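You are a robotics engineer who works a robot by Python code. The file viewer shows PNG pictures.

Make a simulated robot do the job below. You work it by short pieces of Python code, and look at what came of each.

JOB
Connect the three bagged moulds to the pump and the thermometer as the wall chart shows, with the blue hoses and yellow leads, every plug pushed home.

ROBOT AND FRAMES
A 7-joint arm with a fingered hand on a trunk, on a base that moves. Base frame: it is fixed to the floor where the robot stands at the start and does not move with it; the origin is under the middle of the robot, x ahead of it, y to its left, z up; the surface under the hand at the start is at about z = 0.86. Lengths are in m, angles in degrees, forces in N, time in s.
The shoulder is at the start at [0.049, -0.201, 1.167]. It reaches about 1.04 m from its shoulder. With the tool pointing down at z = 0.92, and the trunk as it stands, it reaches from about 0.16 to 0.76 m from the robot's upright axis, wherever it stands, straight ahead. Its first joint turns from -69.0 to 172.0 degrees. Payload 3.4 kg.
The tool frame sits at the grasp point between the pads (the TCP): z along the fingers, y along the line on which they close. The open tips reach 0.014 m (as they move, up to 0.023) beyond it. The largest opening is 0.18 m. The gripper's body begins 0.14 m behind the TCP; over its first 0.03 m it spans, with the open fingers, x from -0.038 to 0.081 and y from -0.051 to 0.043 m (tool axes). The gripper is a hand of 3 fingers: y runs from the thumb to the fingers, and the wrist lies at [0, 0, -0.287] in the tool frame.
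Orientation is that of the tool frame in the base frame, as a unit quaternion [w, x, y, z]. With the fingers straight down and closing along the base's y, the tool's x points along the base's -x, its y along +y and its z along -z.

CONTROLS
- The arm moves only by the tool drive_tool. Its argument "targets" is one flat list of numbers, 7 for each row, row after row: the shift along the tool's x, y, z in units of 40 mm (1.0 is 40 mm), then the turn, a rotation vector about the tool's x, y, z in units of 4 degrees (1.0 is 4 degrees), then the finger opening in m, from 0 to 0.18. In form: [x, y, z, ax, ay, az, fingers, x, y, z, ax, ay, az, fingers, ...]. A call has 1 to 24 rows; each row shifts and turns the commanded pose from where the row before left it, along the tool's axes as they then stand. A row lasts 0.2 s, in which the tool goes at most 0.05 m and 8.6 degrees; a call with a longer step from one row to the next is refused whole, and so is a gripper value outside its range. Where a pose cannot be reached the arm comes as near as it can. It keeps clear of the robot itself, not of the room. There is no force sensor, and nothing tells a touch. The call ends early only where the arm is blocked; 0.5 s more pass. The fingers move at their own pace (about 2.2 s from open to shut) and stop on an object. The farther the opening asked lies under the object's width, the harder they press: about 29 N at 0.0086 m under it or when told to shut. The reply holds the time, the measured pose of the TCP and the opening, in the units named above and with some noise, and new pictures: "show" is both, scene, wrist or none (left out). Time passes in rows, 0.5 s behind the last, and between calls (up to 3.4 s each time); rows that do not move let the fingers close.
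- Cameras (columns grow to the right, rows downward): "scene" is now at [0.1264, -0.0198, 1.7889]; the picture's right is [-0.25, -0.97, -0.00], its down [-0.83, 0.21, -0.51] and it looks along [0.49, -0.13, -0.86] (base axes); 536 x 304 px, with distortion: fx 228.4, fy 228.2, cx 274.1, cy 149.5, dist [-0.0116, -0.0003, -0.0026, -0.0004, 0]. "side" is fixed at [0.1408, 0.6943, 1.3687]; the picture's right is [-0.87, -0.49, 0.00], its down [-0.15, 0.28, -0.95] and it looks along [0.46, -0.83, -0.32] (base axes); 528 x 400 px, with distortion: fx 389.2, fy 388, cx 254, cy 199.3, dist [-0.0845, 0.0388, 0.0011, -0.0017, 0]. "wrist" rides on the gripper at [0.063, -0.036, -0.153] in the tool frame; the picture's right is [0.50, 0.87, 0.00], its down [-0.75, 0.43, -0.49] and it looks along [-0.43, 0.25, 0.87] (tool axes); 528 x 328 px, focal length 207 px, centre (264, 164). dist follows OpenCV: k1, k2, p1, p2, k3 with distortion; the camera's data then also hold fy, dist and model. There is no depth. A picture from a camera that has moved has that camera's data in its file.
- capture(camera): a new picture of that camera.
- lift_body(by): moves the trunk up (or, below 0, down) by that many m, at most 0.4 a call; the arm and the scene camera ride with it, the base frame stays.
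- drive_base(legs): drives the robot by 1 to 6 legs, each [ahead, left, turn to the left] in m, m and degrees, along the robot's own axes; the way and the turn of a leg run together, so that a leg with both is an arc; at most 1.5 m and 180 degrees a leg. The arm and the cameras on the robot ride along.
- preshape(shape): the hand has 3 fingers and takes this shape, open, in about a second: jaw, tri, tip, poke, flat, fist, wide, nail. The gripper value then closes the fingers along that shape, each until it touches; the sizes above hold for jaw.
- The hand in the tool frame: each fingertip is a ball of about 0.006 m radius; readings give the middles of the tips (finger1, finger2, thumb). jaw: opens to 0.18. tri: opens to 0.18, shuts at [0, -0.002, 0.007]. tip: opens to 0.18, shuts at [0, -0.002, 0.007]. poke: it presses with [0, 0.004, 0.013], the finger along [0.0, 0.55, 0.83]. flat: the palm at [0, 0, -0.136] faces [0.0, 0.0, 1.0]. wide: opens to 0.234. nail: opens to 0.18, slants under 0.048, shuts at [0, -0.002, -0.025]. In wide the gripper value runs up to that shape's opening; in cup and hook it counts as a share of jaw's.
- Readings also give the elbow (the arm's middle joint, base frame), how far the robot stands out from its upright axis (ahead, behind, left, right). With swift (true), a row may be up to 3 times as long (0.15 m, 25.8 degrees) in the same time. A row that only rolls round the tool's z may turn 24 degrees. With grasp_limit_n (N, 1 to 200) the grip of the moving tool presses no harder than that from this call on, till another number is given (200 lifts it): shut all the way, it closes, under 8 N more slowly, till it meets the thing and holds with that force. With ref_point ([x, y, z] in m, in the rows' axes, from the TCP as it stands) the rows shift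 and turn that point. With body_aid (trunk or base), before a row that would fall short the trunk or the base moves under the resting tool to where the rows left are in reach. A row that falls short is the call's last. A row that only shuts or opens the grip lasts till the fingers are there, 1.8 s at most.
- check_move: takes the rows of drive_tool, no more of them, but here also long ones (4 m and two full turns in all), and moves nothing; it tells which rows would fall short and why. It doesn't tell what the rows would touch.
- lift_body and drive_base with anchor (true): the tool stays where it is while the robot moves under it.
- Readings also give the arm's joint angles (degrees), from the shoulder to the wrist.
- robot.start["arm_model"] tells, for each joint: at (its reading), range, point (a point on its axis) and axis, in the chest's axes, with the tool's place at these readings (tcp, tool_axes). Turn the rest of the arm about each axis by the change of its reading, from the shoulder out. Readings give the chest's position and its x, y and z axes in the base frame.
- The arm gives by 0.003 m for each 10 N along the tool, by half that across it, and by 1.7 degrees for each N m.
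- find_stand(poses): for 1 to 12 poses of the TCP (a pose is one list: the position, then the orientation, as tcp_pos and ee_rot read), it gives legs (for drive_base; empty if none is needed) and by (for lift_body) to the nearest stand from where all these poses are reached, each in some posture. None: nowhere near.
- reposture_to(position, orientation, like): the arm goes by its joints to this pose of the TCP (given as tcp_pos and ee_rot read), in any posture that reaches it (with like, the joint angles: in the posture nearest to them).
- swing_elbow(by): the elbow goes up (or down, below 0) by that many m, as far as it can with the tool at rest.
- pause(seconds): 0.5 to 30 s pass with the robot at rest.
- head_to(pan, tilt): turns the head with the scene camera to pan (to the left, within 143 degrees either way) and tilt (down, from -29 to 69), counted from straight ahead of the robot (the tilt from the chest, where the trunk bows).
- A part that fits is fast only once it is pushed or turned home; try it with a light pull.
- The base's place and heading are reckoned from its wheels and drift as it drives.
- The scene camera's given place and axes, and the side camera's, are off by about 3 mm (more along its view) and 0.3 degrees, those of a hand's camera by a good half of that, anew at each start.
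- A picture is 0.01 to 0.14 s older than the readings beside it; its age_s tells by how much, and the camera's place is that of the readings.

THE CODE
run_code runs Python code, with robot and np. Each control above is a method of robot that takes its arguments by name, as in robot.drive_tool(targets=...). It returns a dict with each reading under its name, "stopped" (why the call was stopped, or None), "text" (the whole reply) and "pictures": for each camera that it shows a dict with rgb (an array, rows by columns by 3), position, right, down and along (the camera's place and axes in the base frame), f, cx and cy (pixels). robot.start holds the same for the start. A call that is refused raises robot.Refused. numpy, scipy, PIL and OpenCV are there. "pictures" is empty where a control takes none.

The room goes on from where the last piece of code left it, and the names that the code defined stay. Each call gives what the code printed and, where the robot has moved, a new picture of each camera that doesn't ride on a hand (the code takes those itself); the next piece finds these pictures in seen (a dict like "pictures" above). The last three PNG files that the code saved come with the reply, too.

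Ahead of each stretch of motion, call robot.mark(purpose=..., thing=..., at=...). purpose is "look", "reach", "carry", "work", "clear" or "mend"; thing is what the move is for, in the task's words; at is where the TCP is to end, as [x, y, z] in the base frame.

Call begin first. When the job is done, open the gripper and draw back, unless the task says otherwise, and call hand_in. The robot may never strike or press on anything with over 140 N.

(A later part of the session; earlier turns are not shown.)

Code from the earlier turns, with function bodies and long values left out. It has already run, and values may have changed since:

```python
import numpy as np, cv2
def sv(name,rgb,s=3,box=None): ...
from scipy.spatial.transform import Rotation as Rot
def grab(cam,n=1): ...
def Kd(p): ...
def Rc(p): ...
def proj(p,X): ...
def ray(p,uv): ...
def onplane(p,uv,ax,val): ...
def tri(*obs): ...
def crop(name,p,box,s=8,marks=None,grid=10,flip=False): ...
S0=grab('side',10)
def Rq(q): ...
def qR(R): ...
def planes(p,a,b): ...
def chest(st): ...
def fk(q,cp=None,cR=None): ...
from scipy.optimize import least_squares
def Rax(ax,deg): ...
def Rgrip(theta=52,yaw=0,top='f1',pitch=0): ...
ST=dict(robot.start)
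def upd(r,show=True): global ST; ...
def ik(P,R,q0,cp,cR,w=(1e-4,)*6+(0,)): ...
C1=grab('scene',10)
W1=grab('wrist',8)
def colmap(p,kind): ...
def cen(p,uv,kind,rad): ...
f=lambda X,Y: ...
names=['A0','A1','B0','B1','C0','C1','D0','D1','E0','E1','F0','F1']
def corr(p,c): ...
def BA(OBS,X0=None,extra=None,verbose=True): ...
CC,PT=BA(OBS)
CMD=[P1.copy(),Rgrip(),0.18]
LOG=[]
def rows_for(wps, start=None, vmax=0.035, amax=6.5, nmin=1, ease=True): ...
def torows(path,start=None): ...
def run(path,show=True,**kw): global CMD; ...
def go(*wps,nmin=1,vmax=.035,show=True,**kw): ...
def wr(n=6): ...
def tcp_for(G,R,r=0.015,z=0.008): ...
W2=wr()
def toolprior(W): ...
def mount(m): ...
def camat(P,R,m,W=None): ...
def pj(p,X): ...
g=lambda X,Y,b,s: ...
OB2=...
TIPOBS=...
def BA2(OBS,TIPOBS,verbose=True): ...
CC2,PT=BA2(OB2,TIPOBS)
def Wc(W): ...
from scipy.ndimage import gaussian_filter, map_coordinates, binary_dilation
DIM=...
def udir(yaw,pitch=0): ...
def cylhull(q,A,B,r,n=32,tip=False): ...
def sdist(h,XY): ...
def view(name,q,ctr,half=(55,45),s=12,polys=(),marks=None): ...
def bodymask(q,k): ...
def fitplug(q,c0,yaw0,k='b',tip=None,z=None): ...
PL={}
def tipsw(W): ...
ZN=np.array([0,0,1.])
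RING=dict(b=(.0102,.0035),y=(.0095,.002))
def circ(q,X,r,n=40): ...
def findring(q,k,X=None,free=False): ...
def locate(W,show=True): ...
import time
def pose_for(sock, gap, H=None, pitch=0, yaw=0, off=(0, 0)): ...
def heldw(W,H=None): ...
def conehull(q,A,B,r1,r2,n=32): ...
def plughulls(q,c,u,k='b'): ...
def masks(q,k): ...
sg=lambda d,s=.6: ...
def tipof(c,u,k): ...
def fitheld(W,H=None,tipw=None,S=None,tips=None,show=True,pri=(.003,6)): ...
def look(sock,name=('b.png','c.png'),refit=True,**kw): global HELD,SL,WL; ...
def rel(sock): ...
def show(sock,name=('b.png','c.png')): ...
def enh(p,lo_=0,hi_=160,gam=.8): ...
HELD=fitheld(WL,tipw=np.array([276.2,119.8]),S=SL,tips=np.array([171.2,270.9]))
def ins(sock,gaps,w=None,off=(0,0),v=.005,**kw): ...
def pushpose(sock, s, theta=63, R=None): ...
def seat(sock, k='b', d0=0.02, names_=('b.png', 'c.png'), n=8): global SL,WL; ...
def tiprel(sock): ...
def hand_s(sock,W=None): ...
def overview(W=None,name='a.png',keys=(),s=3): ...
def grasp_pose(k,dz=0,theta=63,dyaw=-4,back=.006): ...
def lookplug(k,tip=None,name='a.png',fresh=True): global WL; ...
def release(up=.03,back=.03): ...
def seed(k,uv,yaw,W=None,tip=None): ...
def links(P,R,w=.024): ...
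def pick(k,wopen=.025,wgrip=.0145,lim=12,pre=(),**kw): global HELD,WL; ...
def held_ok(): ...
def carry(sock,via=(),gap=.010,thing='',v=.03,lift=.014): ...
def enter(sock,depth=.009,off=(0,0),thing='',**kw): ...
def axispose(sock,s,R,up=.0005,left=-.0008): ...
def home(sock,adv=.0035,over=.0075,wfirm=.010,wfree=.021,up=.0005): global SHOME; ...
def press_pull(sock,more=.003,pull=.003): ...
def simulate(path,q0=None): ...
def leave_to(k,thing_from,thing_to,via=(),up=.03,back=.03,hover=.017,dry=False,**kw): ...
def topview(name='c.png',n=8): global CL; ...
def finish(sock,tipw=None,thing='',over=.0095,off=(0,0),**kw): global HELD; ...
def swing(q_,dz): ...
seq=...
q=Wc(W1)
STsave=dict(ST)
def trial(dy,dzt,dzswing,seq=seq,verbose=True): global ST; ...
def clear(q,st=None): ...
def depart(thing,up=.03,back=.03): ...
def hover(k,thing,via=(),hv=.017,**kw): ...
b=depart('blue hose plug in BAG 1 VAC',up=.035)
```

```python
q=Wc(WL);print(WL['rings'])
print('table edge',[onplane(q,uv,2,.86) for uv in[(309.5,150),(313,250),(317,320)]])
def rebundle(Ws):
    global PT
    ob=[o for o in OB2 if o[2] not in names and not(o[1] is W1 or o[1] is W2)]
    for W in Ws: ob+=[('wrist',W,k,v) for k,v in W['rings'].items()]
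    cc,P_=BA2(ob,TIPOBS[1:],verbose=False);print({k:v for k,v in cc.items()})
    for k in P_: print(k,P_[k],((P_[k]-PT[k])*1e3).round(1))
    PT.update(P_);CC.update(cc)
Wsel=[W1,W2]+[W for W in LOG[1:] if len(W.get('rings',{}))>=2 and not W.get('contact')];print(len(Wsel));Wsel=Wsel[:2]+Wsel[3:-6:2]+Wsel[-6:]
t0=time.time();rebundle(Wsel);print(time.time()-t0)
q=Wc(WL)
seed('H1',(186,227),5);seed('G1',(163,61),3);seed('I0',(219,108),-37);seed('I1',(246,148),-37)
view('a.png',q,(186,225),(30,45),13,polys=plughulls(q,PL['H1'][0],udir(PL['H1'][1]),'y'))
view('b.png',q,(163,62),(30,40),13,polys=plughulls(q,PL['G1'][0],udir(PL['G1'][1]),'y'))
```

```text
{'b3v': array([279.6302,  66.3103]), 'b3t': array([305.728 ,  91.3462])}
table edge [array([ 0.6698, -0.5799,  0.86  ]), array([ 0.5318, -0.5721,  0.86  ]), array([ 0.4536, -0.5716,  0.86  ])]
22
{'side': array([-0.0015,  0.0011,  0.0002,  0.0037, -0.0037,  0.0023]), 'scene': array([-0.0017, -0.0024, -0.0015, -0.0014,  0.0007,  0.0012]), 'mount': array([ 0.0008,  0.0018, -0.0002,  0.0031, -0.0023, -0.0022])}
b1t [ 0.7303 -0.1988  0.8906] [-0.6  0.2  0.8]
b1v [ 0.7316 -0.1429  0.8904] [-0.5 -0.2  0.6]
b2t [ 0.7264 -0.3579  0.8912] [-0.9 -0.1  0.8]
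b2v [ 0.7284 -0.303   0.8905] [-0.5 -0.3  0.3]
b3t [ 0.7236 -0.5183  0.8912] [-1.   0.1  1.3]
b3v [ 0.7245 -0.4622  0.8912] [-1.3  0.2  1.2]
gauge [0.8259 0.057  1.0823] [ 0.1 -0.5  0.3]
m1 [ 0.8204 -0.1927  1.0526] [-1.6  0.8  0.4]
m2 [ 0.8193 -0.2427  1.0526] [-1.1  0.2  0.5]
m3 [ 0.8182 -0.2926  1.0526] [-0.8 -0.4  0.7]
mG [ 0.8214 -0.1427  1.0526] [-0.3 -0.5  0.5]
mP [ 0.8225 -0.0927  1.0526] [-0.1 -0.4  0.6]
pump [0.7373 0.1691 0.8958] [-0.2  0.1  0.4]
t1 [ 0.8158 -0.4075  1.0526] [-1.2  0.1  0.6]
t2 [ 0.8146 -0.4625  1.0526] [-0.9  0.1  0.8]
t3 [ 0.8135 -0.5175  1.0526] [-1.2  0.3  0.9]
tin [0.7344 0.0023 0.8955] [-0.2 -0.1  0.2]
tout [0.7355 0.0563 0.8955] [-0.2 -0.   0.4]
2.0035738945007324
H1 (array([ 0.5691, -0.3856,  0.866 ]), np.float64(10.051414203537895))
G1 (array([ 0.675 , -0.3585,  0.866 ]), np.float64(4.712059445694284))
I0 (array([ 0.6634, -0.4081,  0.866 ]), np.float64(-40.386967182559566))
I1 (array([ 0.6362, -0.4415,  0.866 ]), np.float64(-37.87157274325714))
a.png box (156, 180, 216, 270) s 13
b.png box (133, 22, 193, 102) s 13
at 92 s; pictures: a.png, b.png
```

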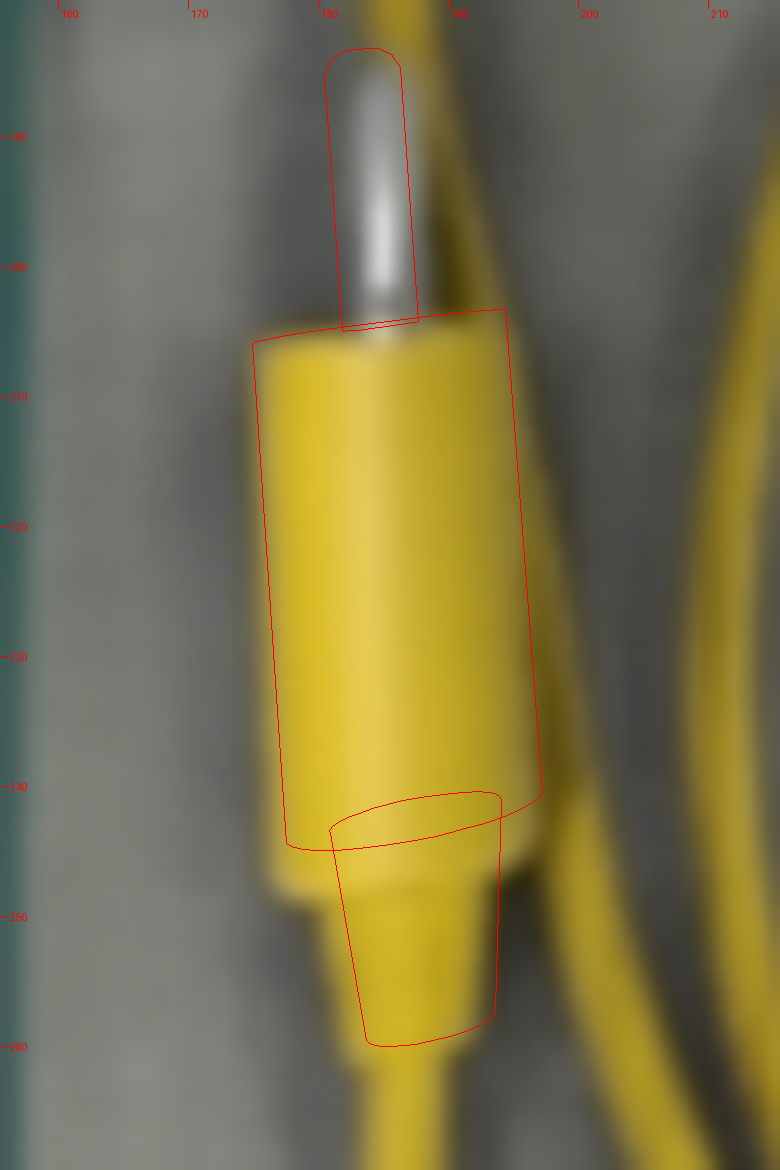

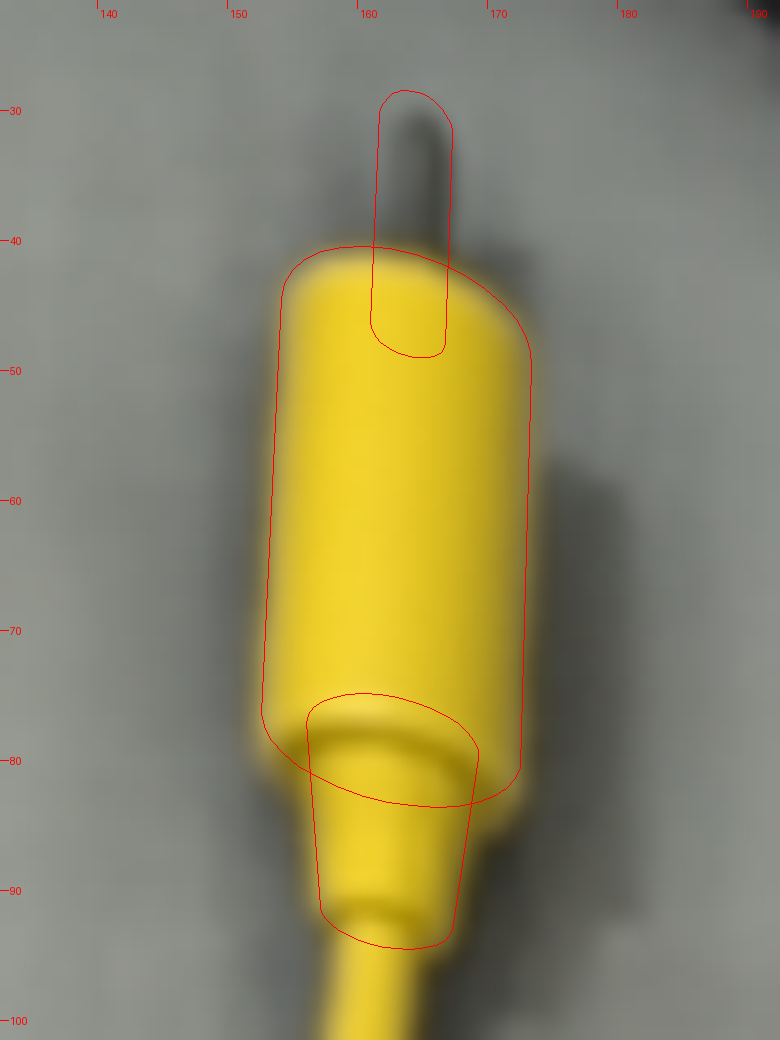

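```python
RIGYAW=-1.21;UN=udir(RIGYAW);VN=udir(RIGYAW+90);RING['y']=(.0103,.002)
DIM['y'].update(L=.026,R=.006,PL=.0137,PR=.0018,BL=.0085,BR=.0039,BR2=.003)
SL=corr(grab('side',8),CC['side']);CL=corr(grab('scene',8),CC['scene']);C1c=corr(C1,CC['scene']);S0c=corr(S0,CC['side'])
def wallpt(x,d,z): return np.array([x,PT['b3t'][1]-d+(x-PT['b3t'][0])*UN[1],z])
mk=lambda p,X:pj(p,np.array(X))
xb=.909
a=crop('a.png',enh(C1c,20,200),(280,0,400,300),4,marks=np.r_[mk(C1c,[wallpt(x,.08,0) for x in(0,.1,.2,.3,.4,.5)]),mk(C1c,[wallpt(xb,.08,z) for z in(1.2,1.3,1.4,1.5)])],grid=20)
b=crop('b.png',enh(S0c,90,200),(220,0,420,260),5,marks=np.r_[mk(S0c,[wallpt(xb,.08,z) for z in(.9,1.0,1.2,1.3,1.4,1.5)]),mk(S0c,[wallpt(x,.08,.86) for x in(.3,.4,.5,.6,.7)])],grid=20)
crop('c.png',enh(q,60,220),(290,80,380,328),5,marks=np.r_[mk(q,[wallpt(x,.08,.86) for x in(.45,.5,.55,.6,.65,.7)]),mk(q,[wallpt(x,.06,.86) for x in(.45,.55,.65)])])
```

```text
at 92 s; pictures: a.png, b.png, c.png
```

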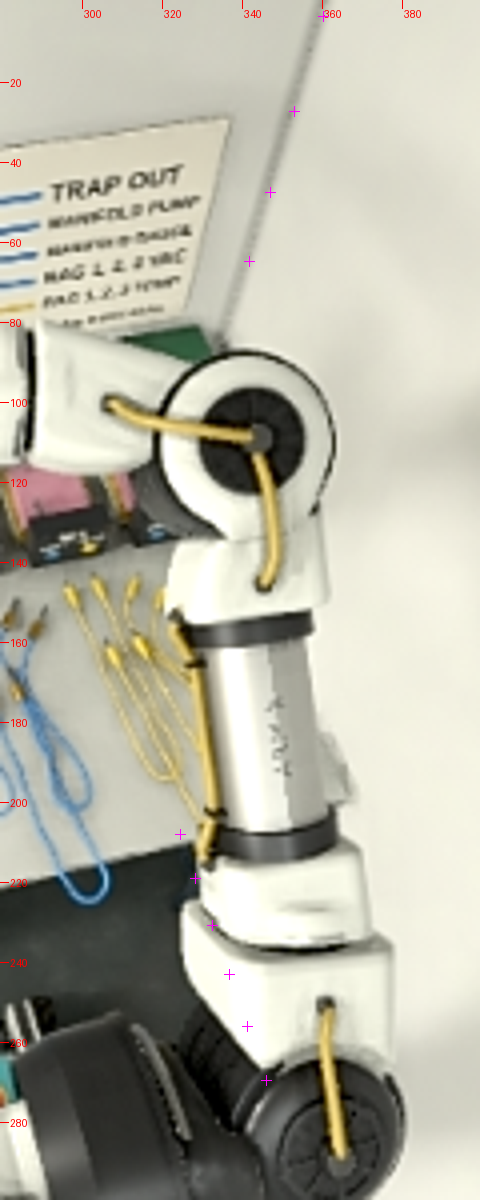

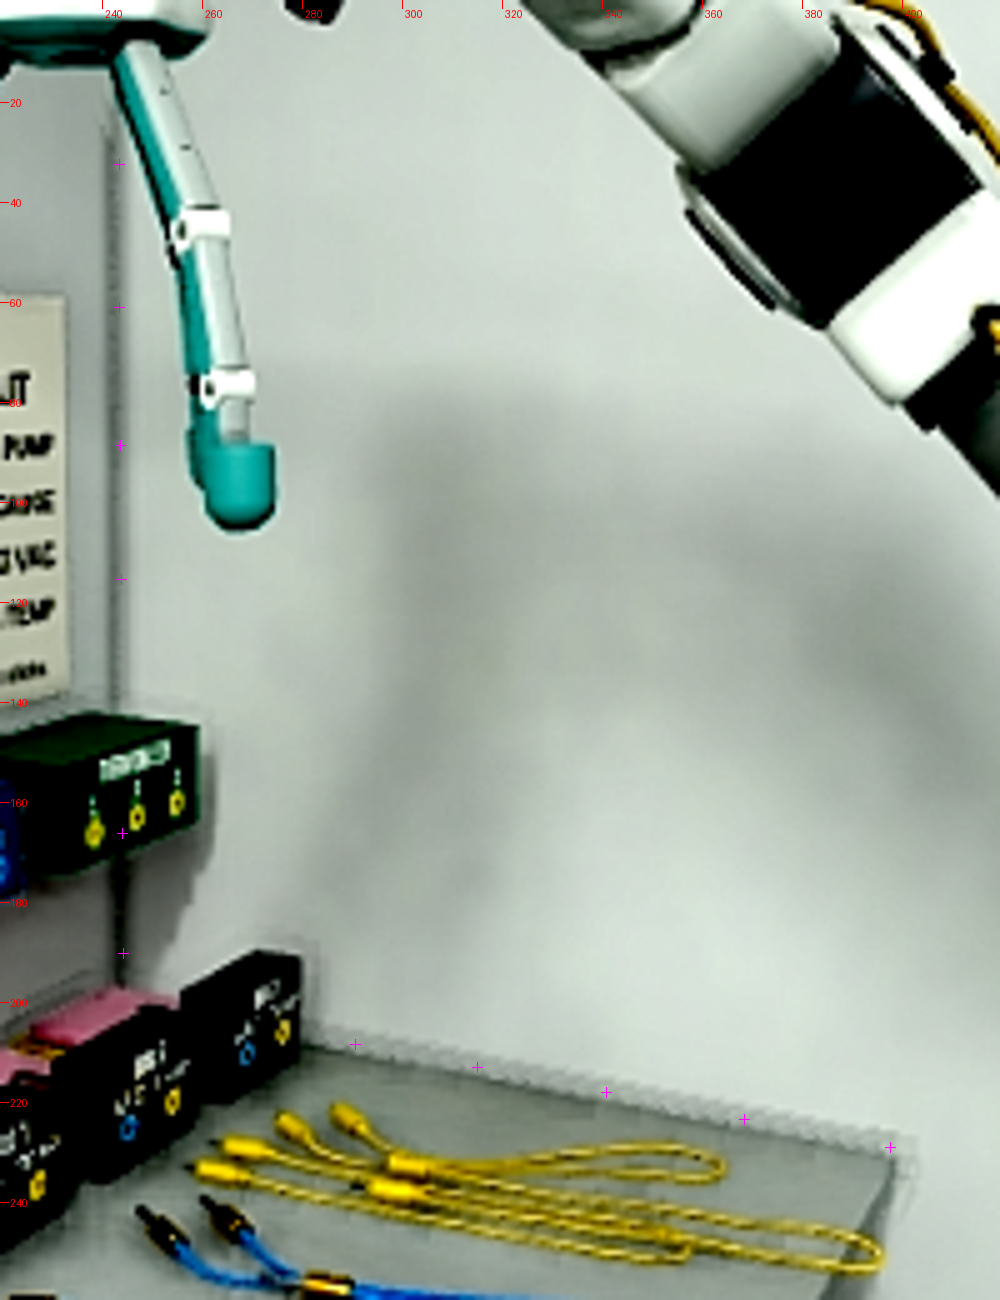

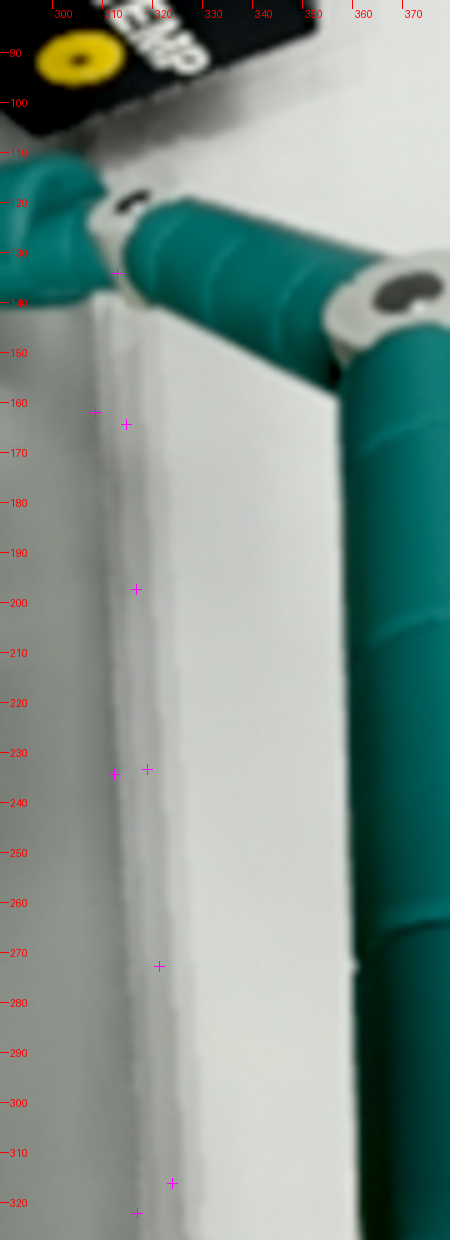

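```python
ROLL=0
def pose_for(sock,gap,H=None,pitch=0,yaw=0,off=(0,0)):
    H=H or HELD;D=DIM[H['k']];ut=udir(RIGYAW+yaw,pitch);Rn=Rgrip(60,RIGYAW);un=Rn@H['u'];ax=np.cross(un,ut)
    Rn=Rot.from_rotvec(-ut*np.radians(ROLL)).as_matrix()@Rot.from_rotvec(ax/max(np.linalg.norm(ax),1e-9)*np.arcsin(np.linalg.norm(ax))).as_matrix()@Rn
    tip=H['c']+H['u']*(D['L']/2+D['PL']);return PT[sock]-UN*gap+VN*off[0]+ZN*off[1]-Rn@tip,Rn
seed('I1',(246,148),-37);seed('I0',(219,108),-37);seed('H1',(186,227),8);seed('G1',(163,61),3)
ok=pick('I1',wopen=.023,wgrip=.012,lim=11,dyaw=-5,back=.005);print(ok)
for ROLL in (0,15):
    Pp,Rp=pose_for('b3t',-.014);qq=simulate(rows_for([(Pp,Rp,.01)]));print(ROLL,clear(qq[-1]),[(L[-1]-PT['b3t'])@VN for L in links(Pp,Rp)],Rp@np.array([0,0,-.287]))
```

```text
I1 (array([ 0.6356, -0.4411,  0.866 ]), np.float64(-37.93168524389414))
I0 (array([ 0.6626, -0.4076,  0.866 ]), np.float64(-39.150093533642284))
H1 (array([ 0.5682, -0.3857,  0.866 ]), np.float64(9.791225112674837))
G1 (array([ 0.6741, -0.3586,  0.866 ]), np.float64(4.741321918875121))
t 93.9 stop None tcp [0.6308, -0.4339, 0.8758] err mm [1.4 2.6 1.6] deg [ 0.1 -0.1  0.5] w 0.023 
   q [4.7, 8.2, -6.4, 85.5, -47.7, -53.0, 128.9] elb [0.0825, -0.255, 0.9932] tips [[0.0155, 0.0096, 0.0071], [-0.0139, 0.0106, 0.0068], [-0.0002, -0.017, 0.0072]]
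t 94.8 stop None tcp [0.6301, -0.4342, 0.8747] err mm [0.7 2.3 0.5] deg [0.2 0.1 0.3] w 0.0129 
   q [4.6, 8.2, -6.4, 85.3, -47.6, -53.0, 129.0] elb [0.0806, -0.2533, 0.9923] tips [[0.0044, 0.0023, 0.0043], [-0.0073, 0.0085, 0.0058], [-0.0001, -0.0116, 0.0061]]
tips z [0.877  0.8701 0.8666] sep 21.4 held c [-4.  -0.6 11.5] [0.436 0.158 0.886]
a.png box (225, 100, 305, 170) s 12
True
0 {'low': 0.073, 'ymin': -0.553, 'elbow': array([ 0.09, -0.46,  1.09]), 'q': array([  8.,  44., -20.,  81.,   6., -19., 105.])} [np.float64(0.05666302236686661), np.float64(-0.04000887152470198)] [-0.2538  0.0259  0.1315]
15 {'low': 0.052, 'ymin': -0.516, 'elbow': array([ 0.09, -0.44,  1.07]), 'q': array([  7.,  40., -19.,  79., -14., -23., 105.])} [np.float64(0.05908140108120216), np.float64(-0.03434477965016011)] [-0.2531  0.0592  0.1218]
at 95 s; pictures: scene, side, a.png
```

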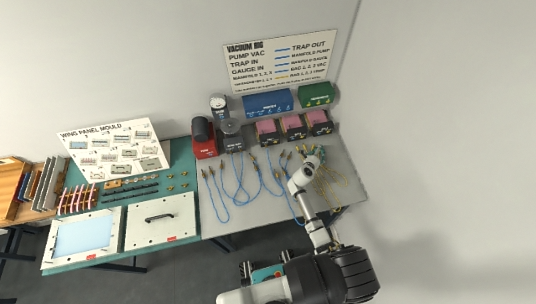

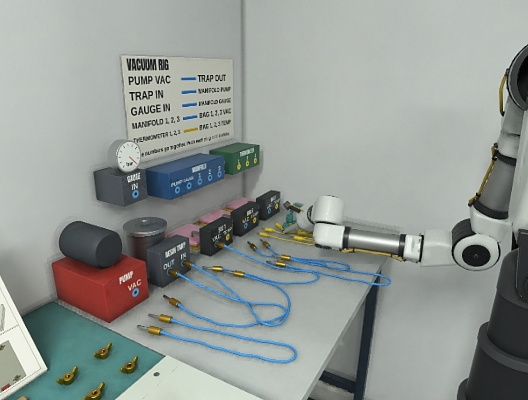

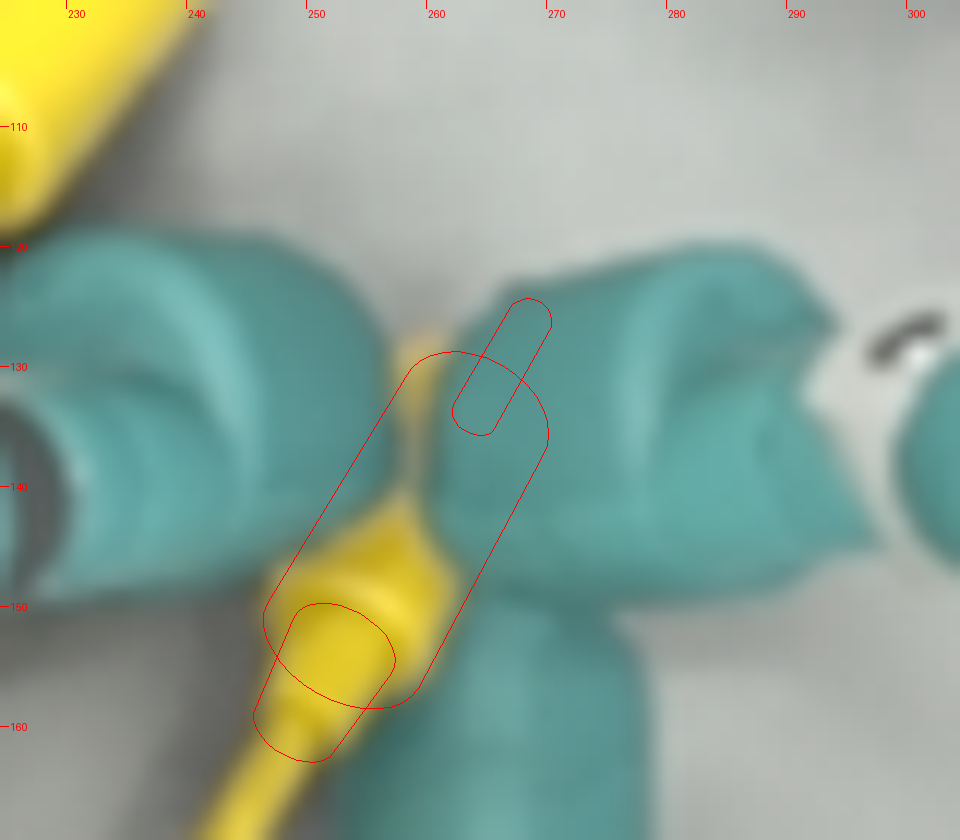

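```python
import inspect
WL=wr(6);q=locate(WL);overview(name='a.png',keys=['I0','I1','G0','G1'])
SL=corr(grab('side',8),CC['side']);view('b.png',SL,(264,200),(264,200),3)
topview('c.png')
print(RING)
```

```text
rings {'b3v': (0.1, 0.0, 1.02), 'b3t': (-0.1, -0.0, 1.01)}
fit-cmd mm [0.9 2.2 0.4] deg [0.21 0.18 0.33]
a.png box (0, 0, 528, 328) s 3
b.png box (0, 0, 528, 400) s 3
{'b': (0.0102, 0.0035), 'y': (0.0103, 0.002)}
at 95 s; pictures: a.png, b.png, c.png
```

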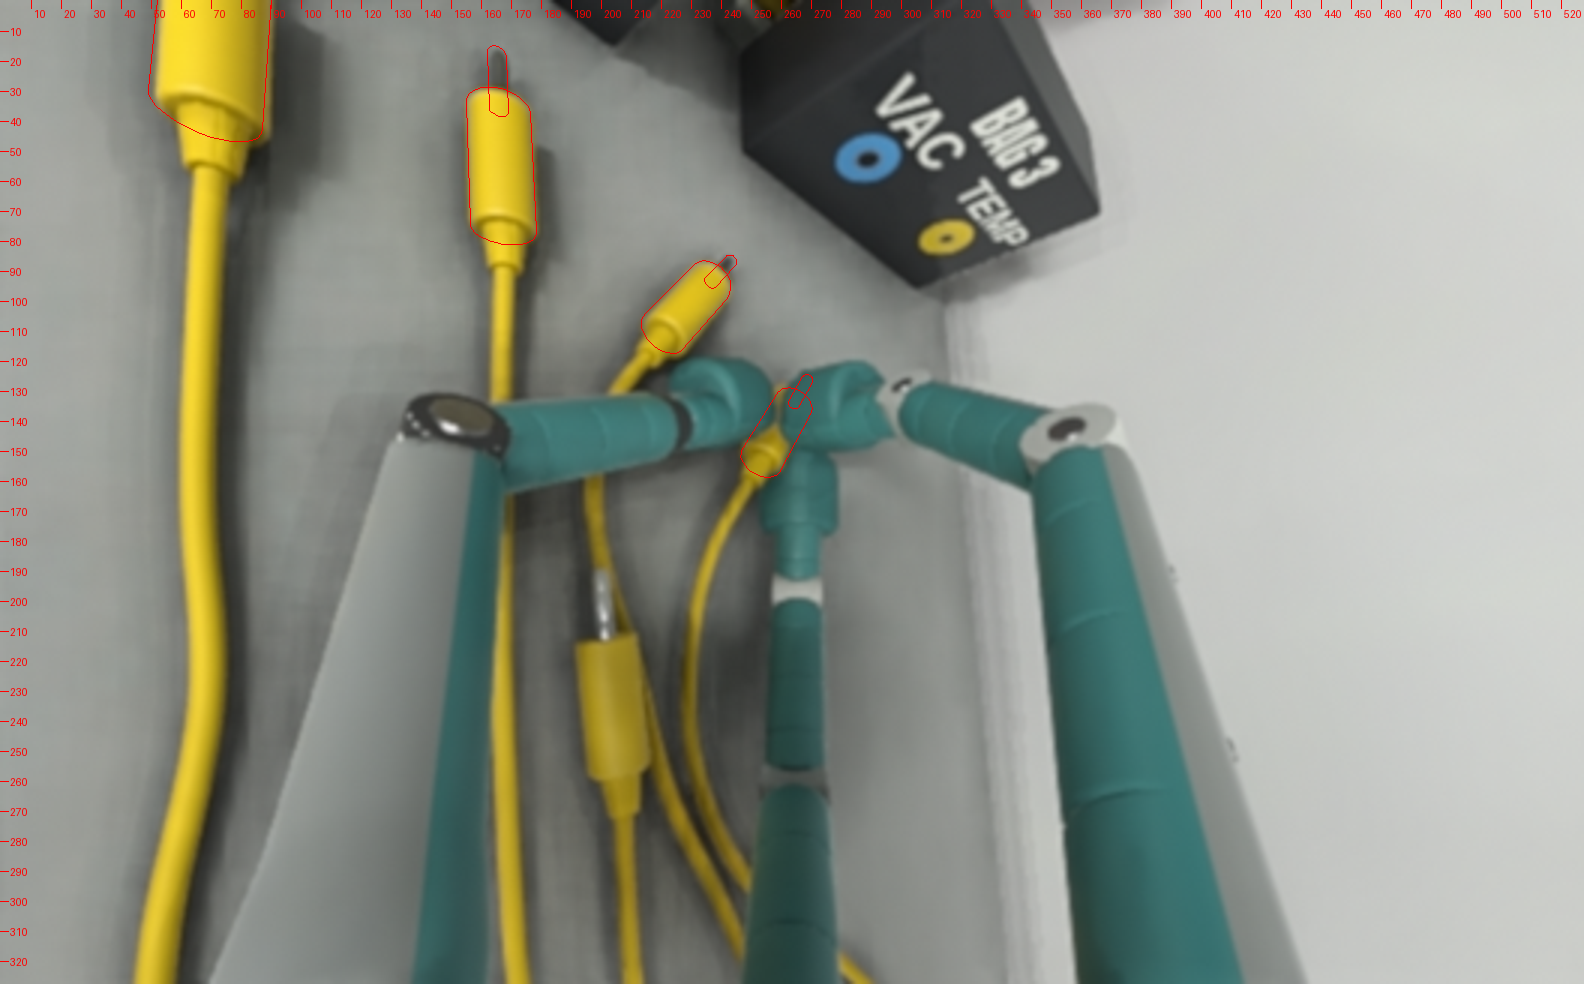

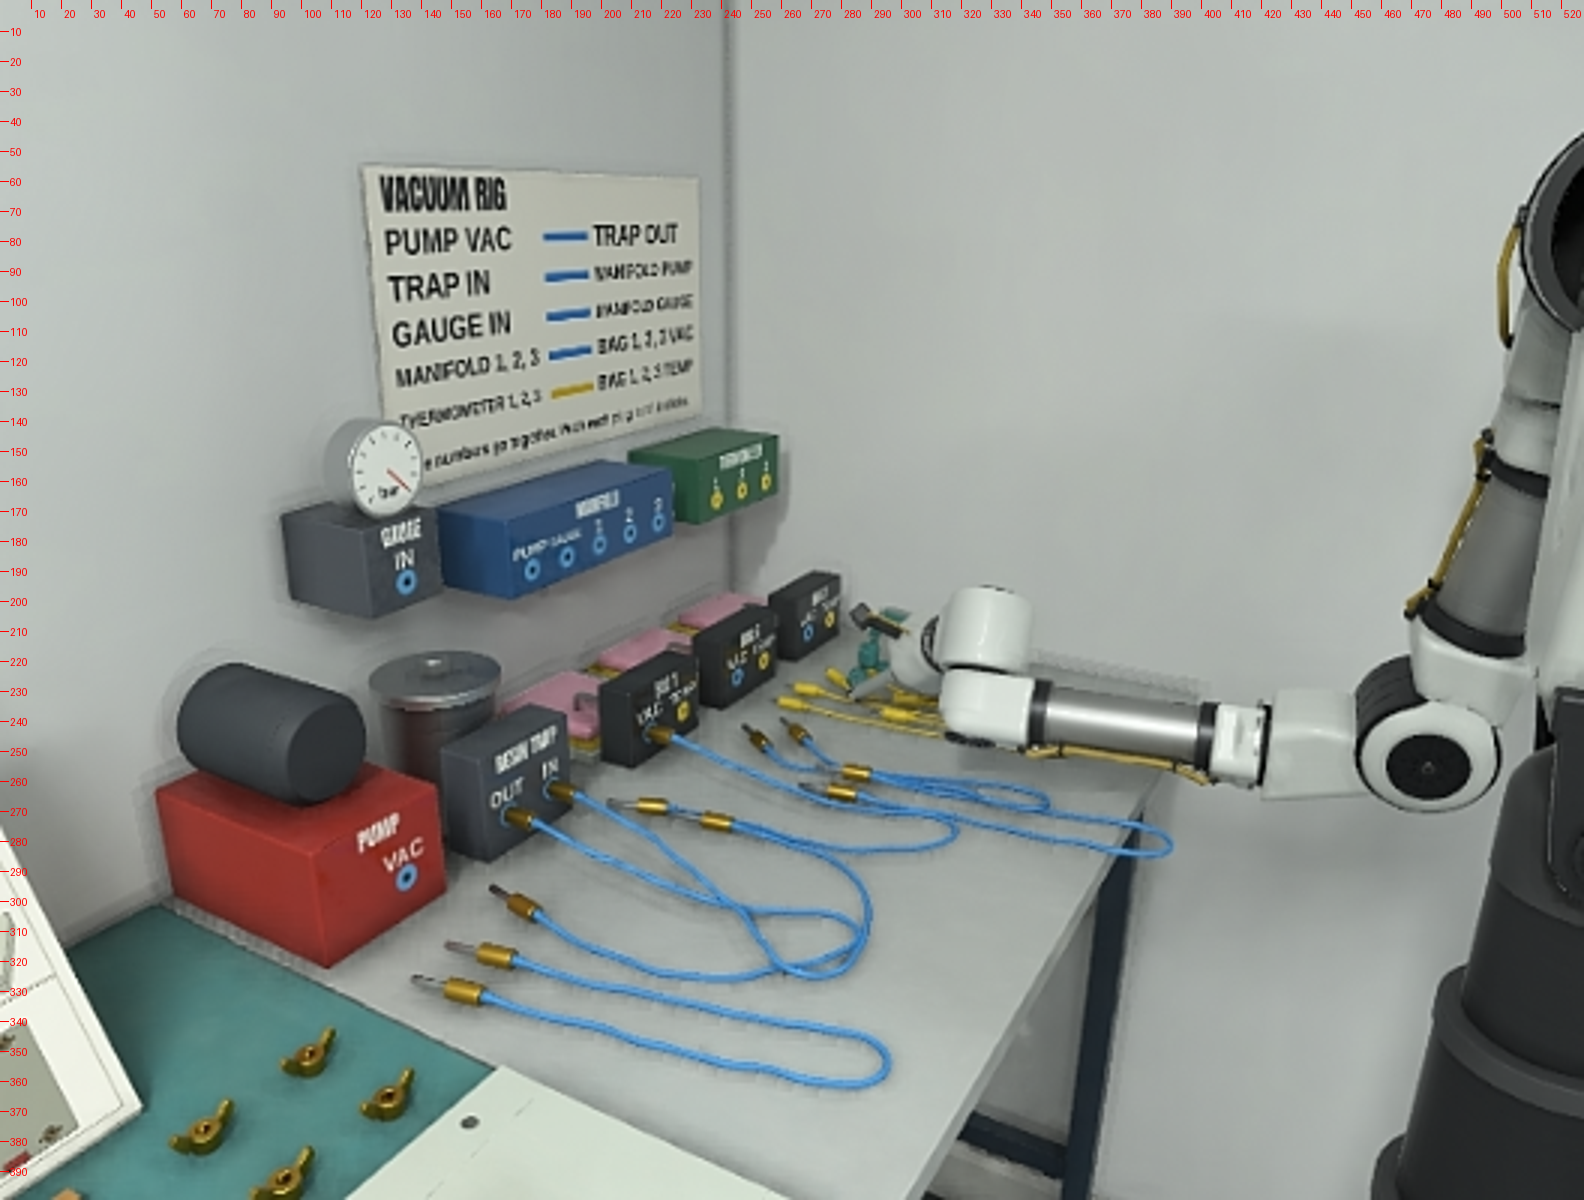

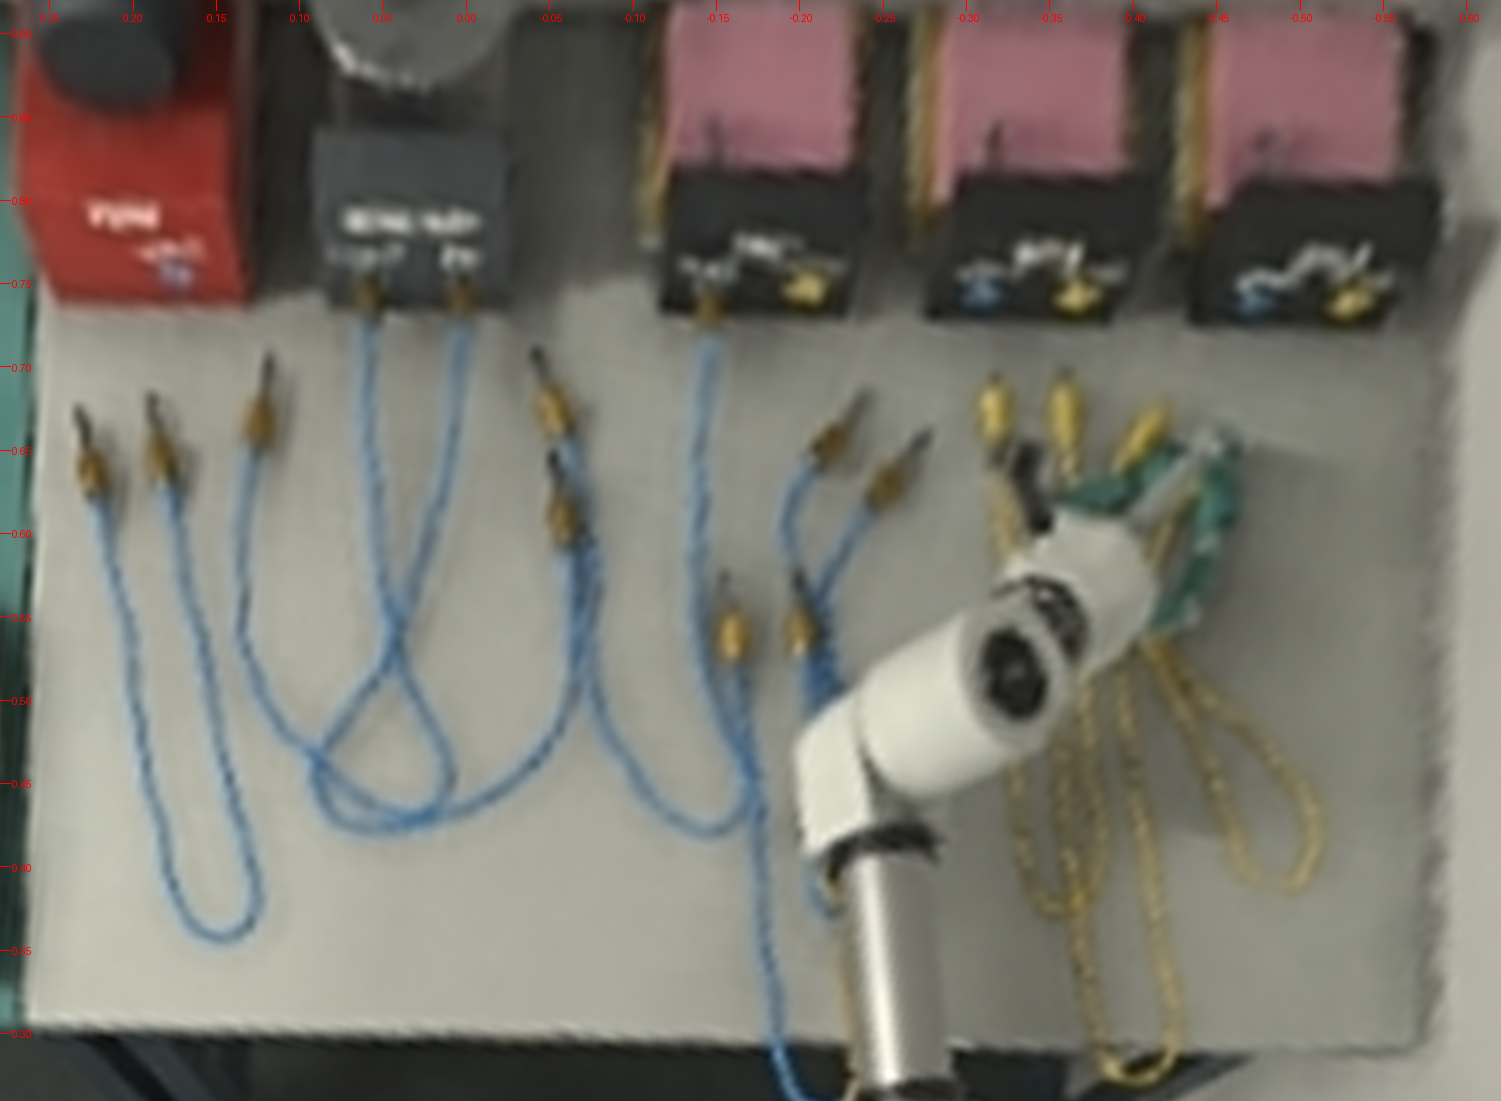

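```python
print(carry('b3t',thing='yellow lead, plug for BAG 3 TEMP'))
print(clear(np.array(ST['joint angles'])))
```

```text
t 98.6 stop None tcp [0.6804, -0.513, 0.9] err mm [1.8 0.7 1.1] deg [-0.1 -0.   0.2] w 0.0145 
   q [2.8, 40.2, -16.2, 83.9, -15.0, -23.8, 105.6] elb [0.0633, -0.4456, 1.0701] tips [[0.0098, 0.006, 0.0066], [-0.0109, 0.0069, 0.0072], [-0.0003, -0.0124, 0.0071]]
rings {'t3': (0.0, 0.1, 1.0), 'b3v': (-0.1, -0.1, 1.01)}
fit-cmd mm [0.7 1.3 0.6] deg [-0.02 -0.06  0.13]
held dx mm [ 0.9  2.2 -0.5] yaw,pitch [2.8 6.7] tipdist [15.4 11.7 10.2] tool c [-2.5 -2.5 12.1] u [0.536 0.197 0.821]
tip-socket mm: along -8.6 left 4.2 up 3.2 | yaw 2.9 pitch 6.7
b.png box (228, 98, 308, 168) s 14
c.png box (258, 187, 314, 223) s 20
a.png box (257, 106, 293, 136) s 26
True
{'low': 0.053, 'ymin': -0.517, 'elbow': array([ 0.06, -0.45,  1.07]), 'q': array([  3.,  40., -16.,  84., -15., -24., 106.])}
at 99 s; pictures: scene, side, b.png, c.png, a.png
```

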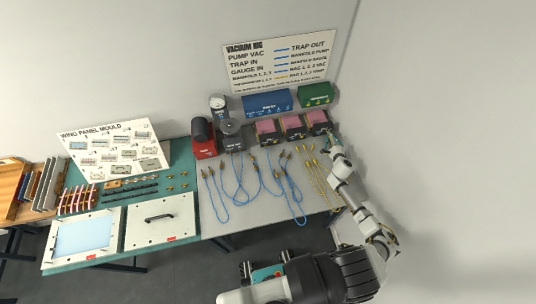

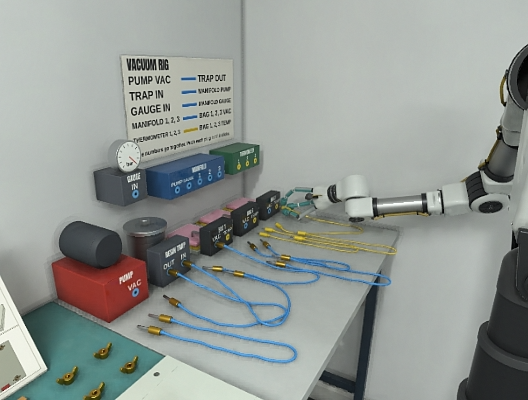

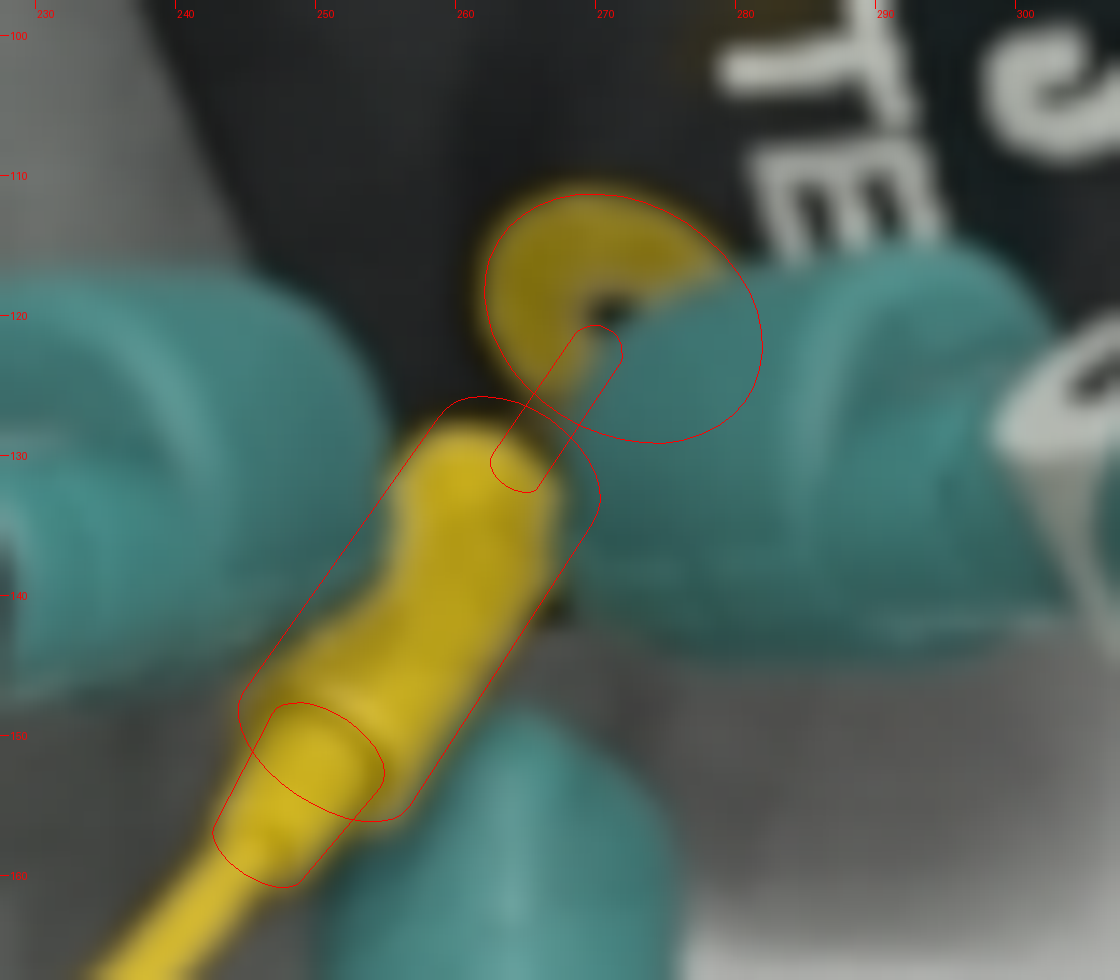

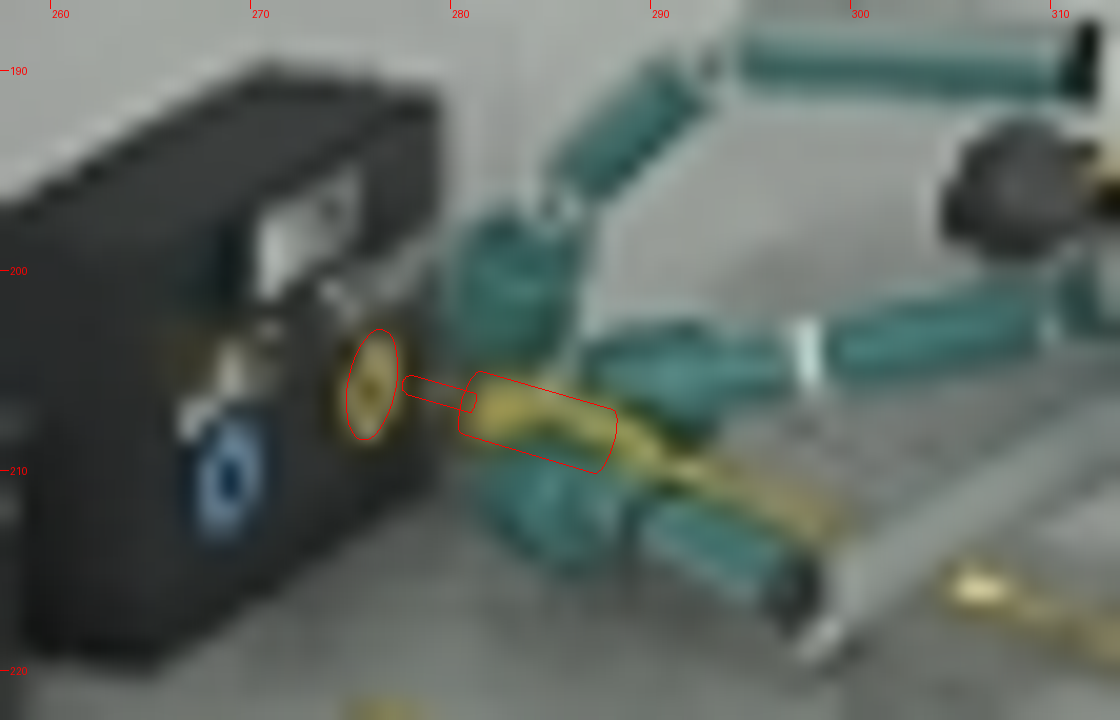

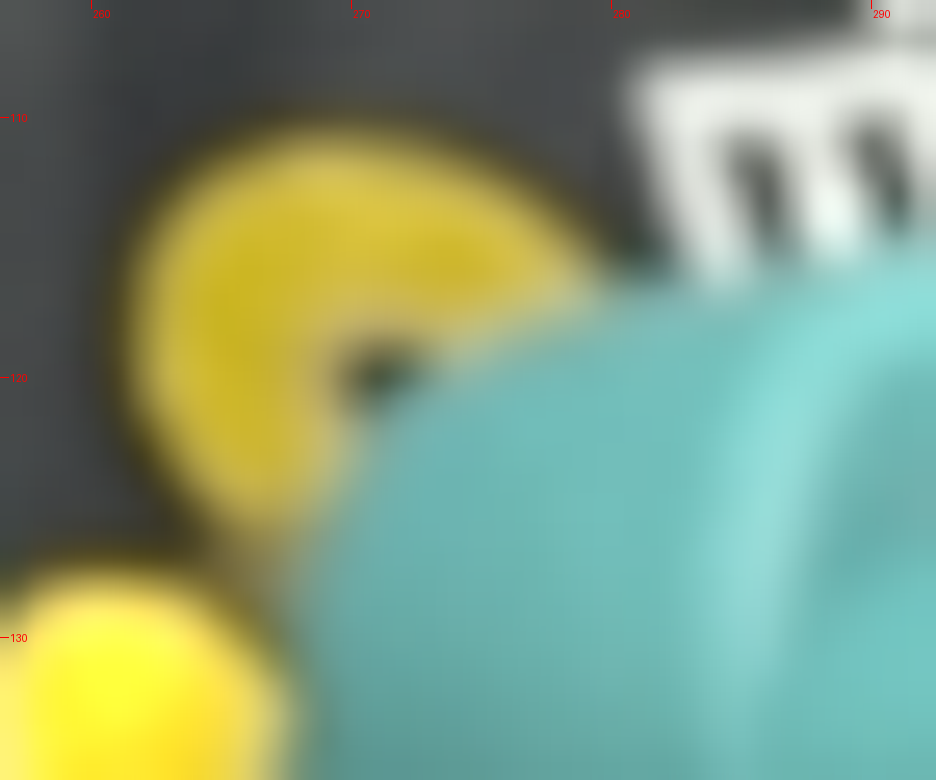

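```python
from scipy.ndimage import maximum_filter
def ymask(q):
    I=q['f32'];Y=(I[...,0]+I[...,1])/2-I[...,2];Y=np.maximum(Y,0)
    lm=np.maximum(gaussian_filter(maximum_filter(Y,5),.8),45);return np.clip(Y/lm,0,1)
def fity(W,H=None,sock=None,pri=(.003,8),show=True,contact=.0005,tipw=None,bias=0.):
    H=H or HELD;D=DIM['y'];q=Wc(W);c0,u0=heldw(W,H);_,_,occ=masks(q,'y');m=ymask(q)
    occ=cv2.erode(occ.astype(np.uint8),np.ones((2,2),np.uint8))>0 if False else occ
    v0=np.cross(ZN,u0);v0/=np.linalg.norm(v0);w0=np.cross(u0,v0);ft=tipsw(W)
    def pose(x):
        u=u0+v0*x[3]+w0*x[4];return c0+x[0]*u0+x[1]*v0+x[2]*w0,u/np.linalg.norm(u)
    Y,X=np.mgrid[90:190,220:310];XY0=np.c_[X.ravel(),Y.ravel()].astype(float);x=np.zeros(5);ok=~occ[Y,X].ravel()
    if sock: ok&=sdist(circ(q,PT[sock],RING['y'][0]),XY0)>.7
    for it in range(3):
        c,u=pose(x);hs=plughulls(q,c,u,'y');sel=(np.minimum(sdist(hs[0],XY0),sdist(hs[2],XY0))<(4,2.5,2.5)[it])&ok
        e=pj(q,[c-u*(D['L']/2+D['BL']*.9),c]);dn=(e[1]-e[0])/np.linalg.norm(e[1]-e[0]);sel&=((XY0-e[0])@dn>0)
        XY=XY0[sel];mb=m[Y,X].ravel()[sel];s_=(1.,.7,.65)[it]
        def f(x):
            c,u=pose(x);hs=plughulls(q,c,u,'y');a=sg(np.minimum(sdist(hs[0],XY),sdist(hs[2],XY))+bias,s_)
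            r=[(a*.97-mb)*3,x[:3]/pri[0],x[3:]/np.radians(pri[1])]
            d=ft-c;d=np.linalg.norm(d-np.outer(d@u,u),axis=1);r.append([(d[1]-d[2])/contact,(d[1]+d[2]-.0225)/.001]);f.d=d
            if tipw is not None: r.append((pj(q,c+u*(D['L']/2+D['PL']-D['PR']*.7))[0]-tipw)/.3)
            return np.concatenate(r)
        s=least_squares(f,x,x_scale=[.001]*3+[.02]*2);x=s.x
    res=f(x);c,u=pose(x);P,R=W['fit'];Hn=dict(c=R.T@(c-P),u=R.T@u,k='y')
    C=np.linalg.inv(s.jac.T@s.jac);l=D['L']/2+D['PL'];A=np.array([[1,0,0,0,0],[0,1,0,l,0],[0,0,1,0,l]]);sd=np.sqrt(np.diag(A@C@A.T))
    if show: print('rms %.3f'%(np.sqrt(np.mean(res[:len(mb)]**2))/3),'dx',(x[:3]*1e3).round(1),np.degrees(x[3:]).round(1),'tipdist',(f.d*1e3).round(1),'tip sd',(sd*1e3).round(2),'tool c',(Hn['c']*1e3).round(1),Hn['u'].round(3))
    return Hn
H0=dict(HELD)
for b in (0,.3,-.3):
    HELD=fity(WL,H0,'b3t',bias=b);rel('b3t')
HELD=fity(WL,H0,'b3t');show('b3t')
q=Wc(WL);qq=dict(q);mm=ymask(q);_,_,occ=masks(q,'y');qq['rgb']=np.dstack([mm*255,mm*255,occ*120]).astype(np.uint8);qq['f32']=qq['rgb'].astype(np.float32)
view('a.png',qq,(268,133),(40,35),14,polys=plughulls(q,*heldw(WL),'y'))
```

```text
rms 0.122 dx [ 1.2 -2.1 -2.5] [-7.1 -8. ] tipdist [18.5 11.2 11.3] tip sd [0.54 0.73 0.8 ] tool c [-4.6 -2.2 14.9] [0.373 0.197 0.907]
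tip-socket mm: along -6.9 left -1.1 up -2.9 | yaw -4.1 pitch -1.2
rms 0.117 dx [ 0.6 -1.7 -1.9] [-4.5 -4.9] tipdist [17.9 11.2 11.2] tip sd [0.51 0.76 0.83] tool c [-4.3 -2.3 14. ] [0.435 0.199 0.878]
tip-socket mm: along -7.6 left 0.4 up -1.0 | yaw -1.6 pitch 1.8
rms 0.127 dx [ 2.1 -2.7 -3.3] [ -9.9 -11.3] tipdist [19.1 11.3 11.3] tip sd [0.59 0.75 0.78] tool c [-4.8 -2.1 16.2] [0.306 0.193 0.932]
tip-socket mm: along -6.0 left -2.8 up -5.0 | yaw -6.7 pitch -4.4
rms 0.122 dx [ 1.2 -2.1 -2.5] [-7.1 -8. ] tipdist [18.5 11.2 11.3] tip sd [0.54 0.73 0.8 ] tool c [-4.6 -2.2 14.9] [0.373 0.197 0.907]
tip-socket mm: along -6.9 left -1.1 up -2.9 | yaw -4.1 pitch -1.2
b.png box (228, 98, 308, 168) s 14
c.png box (258, 187, 314, 223) s 20
a.png box (228, 98, 308, 168) s 14
at 99 s; pictures: b.png, c.png, a.png
```

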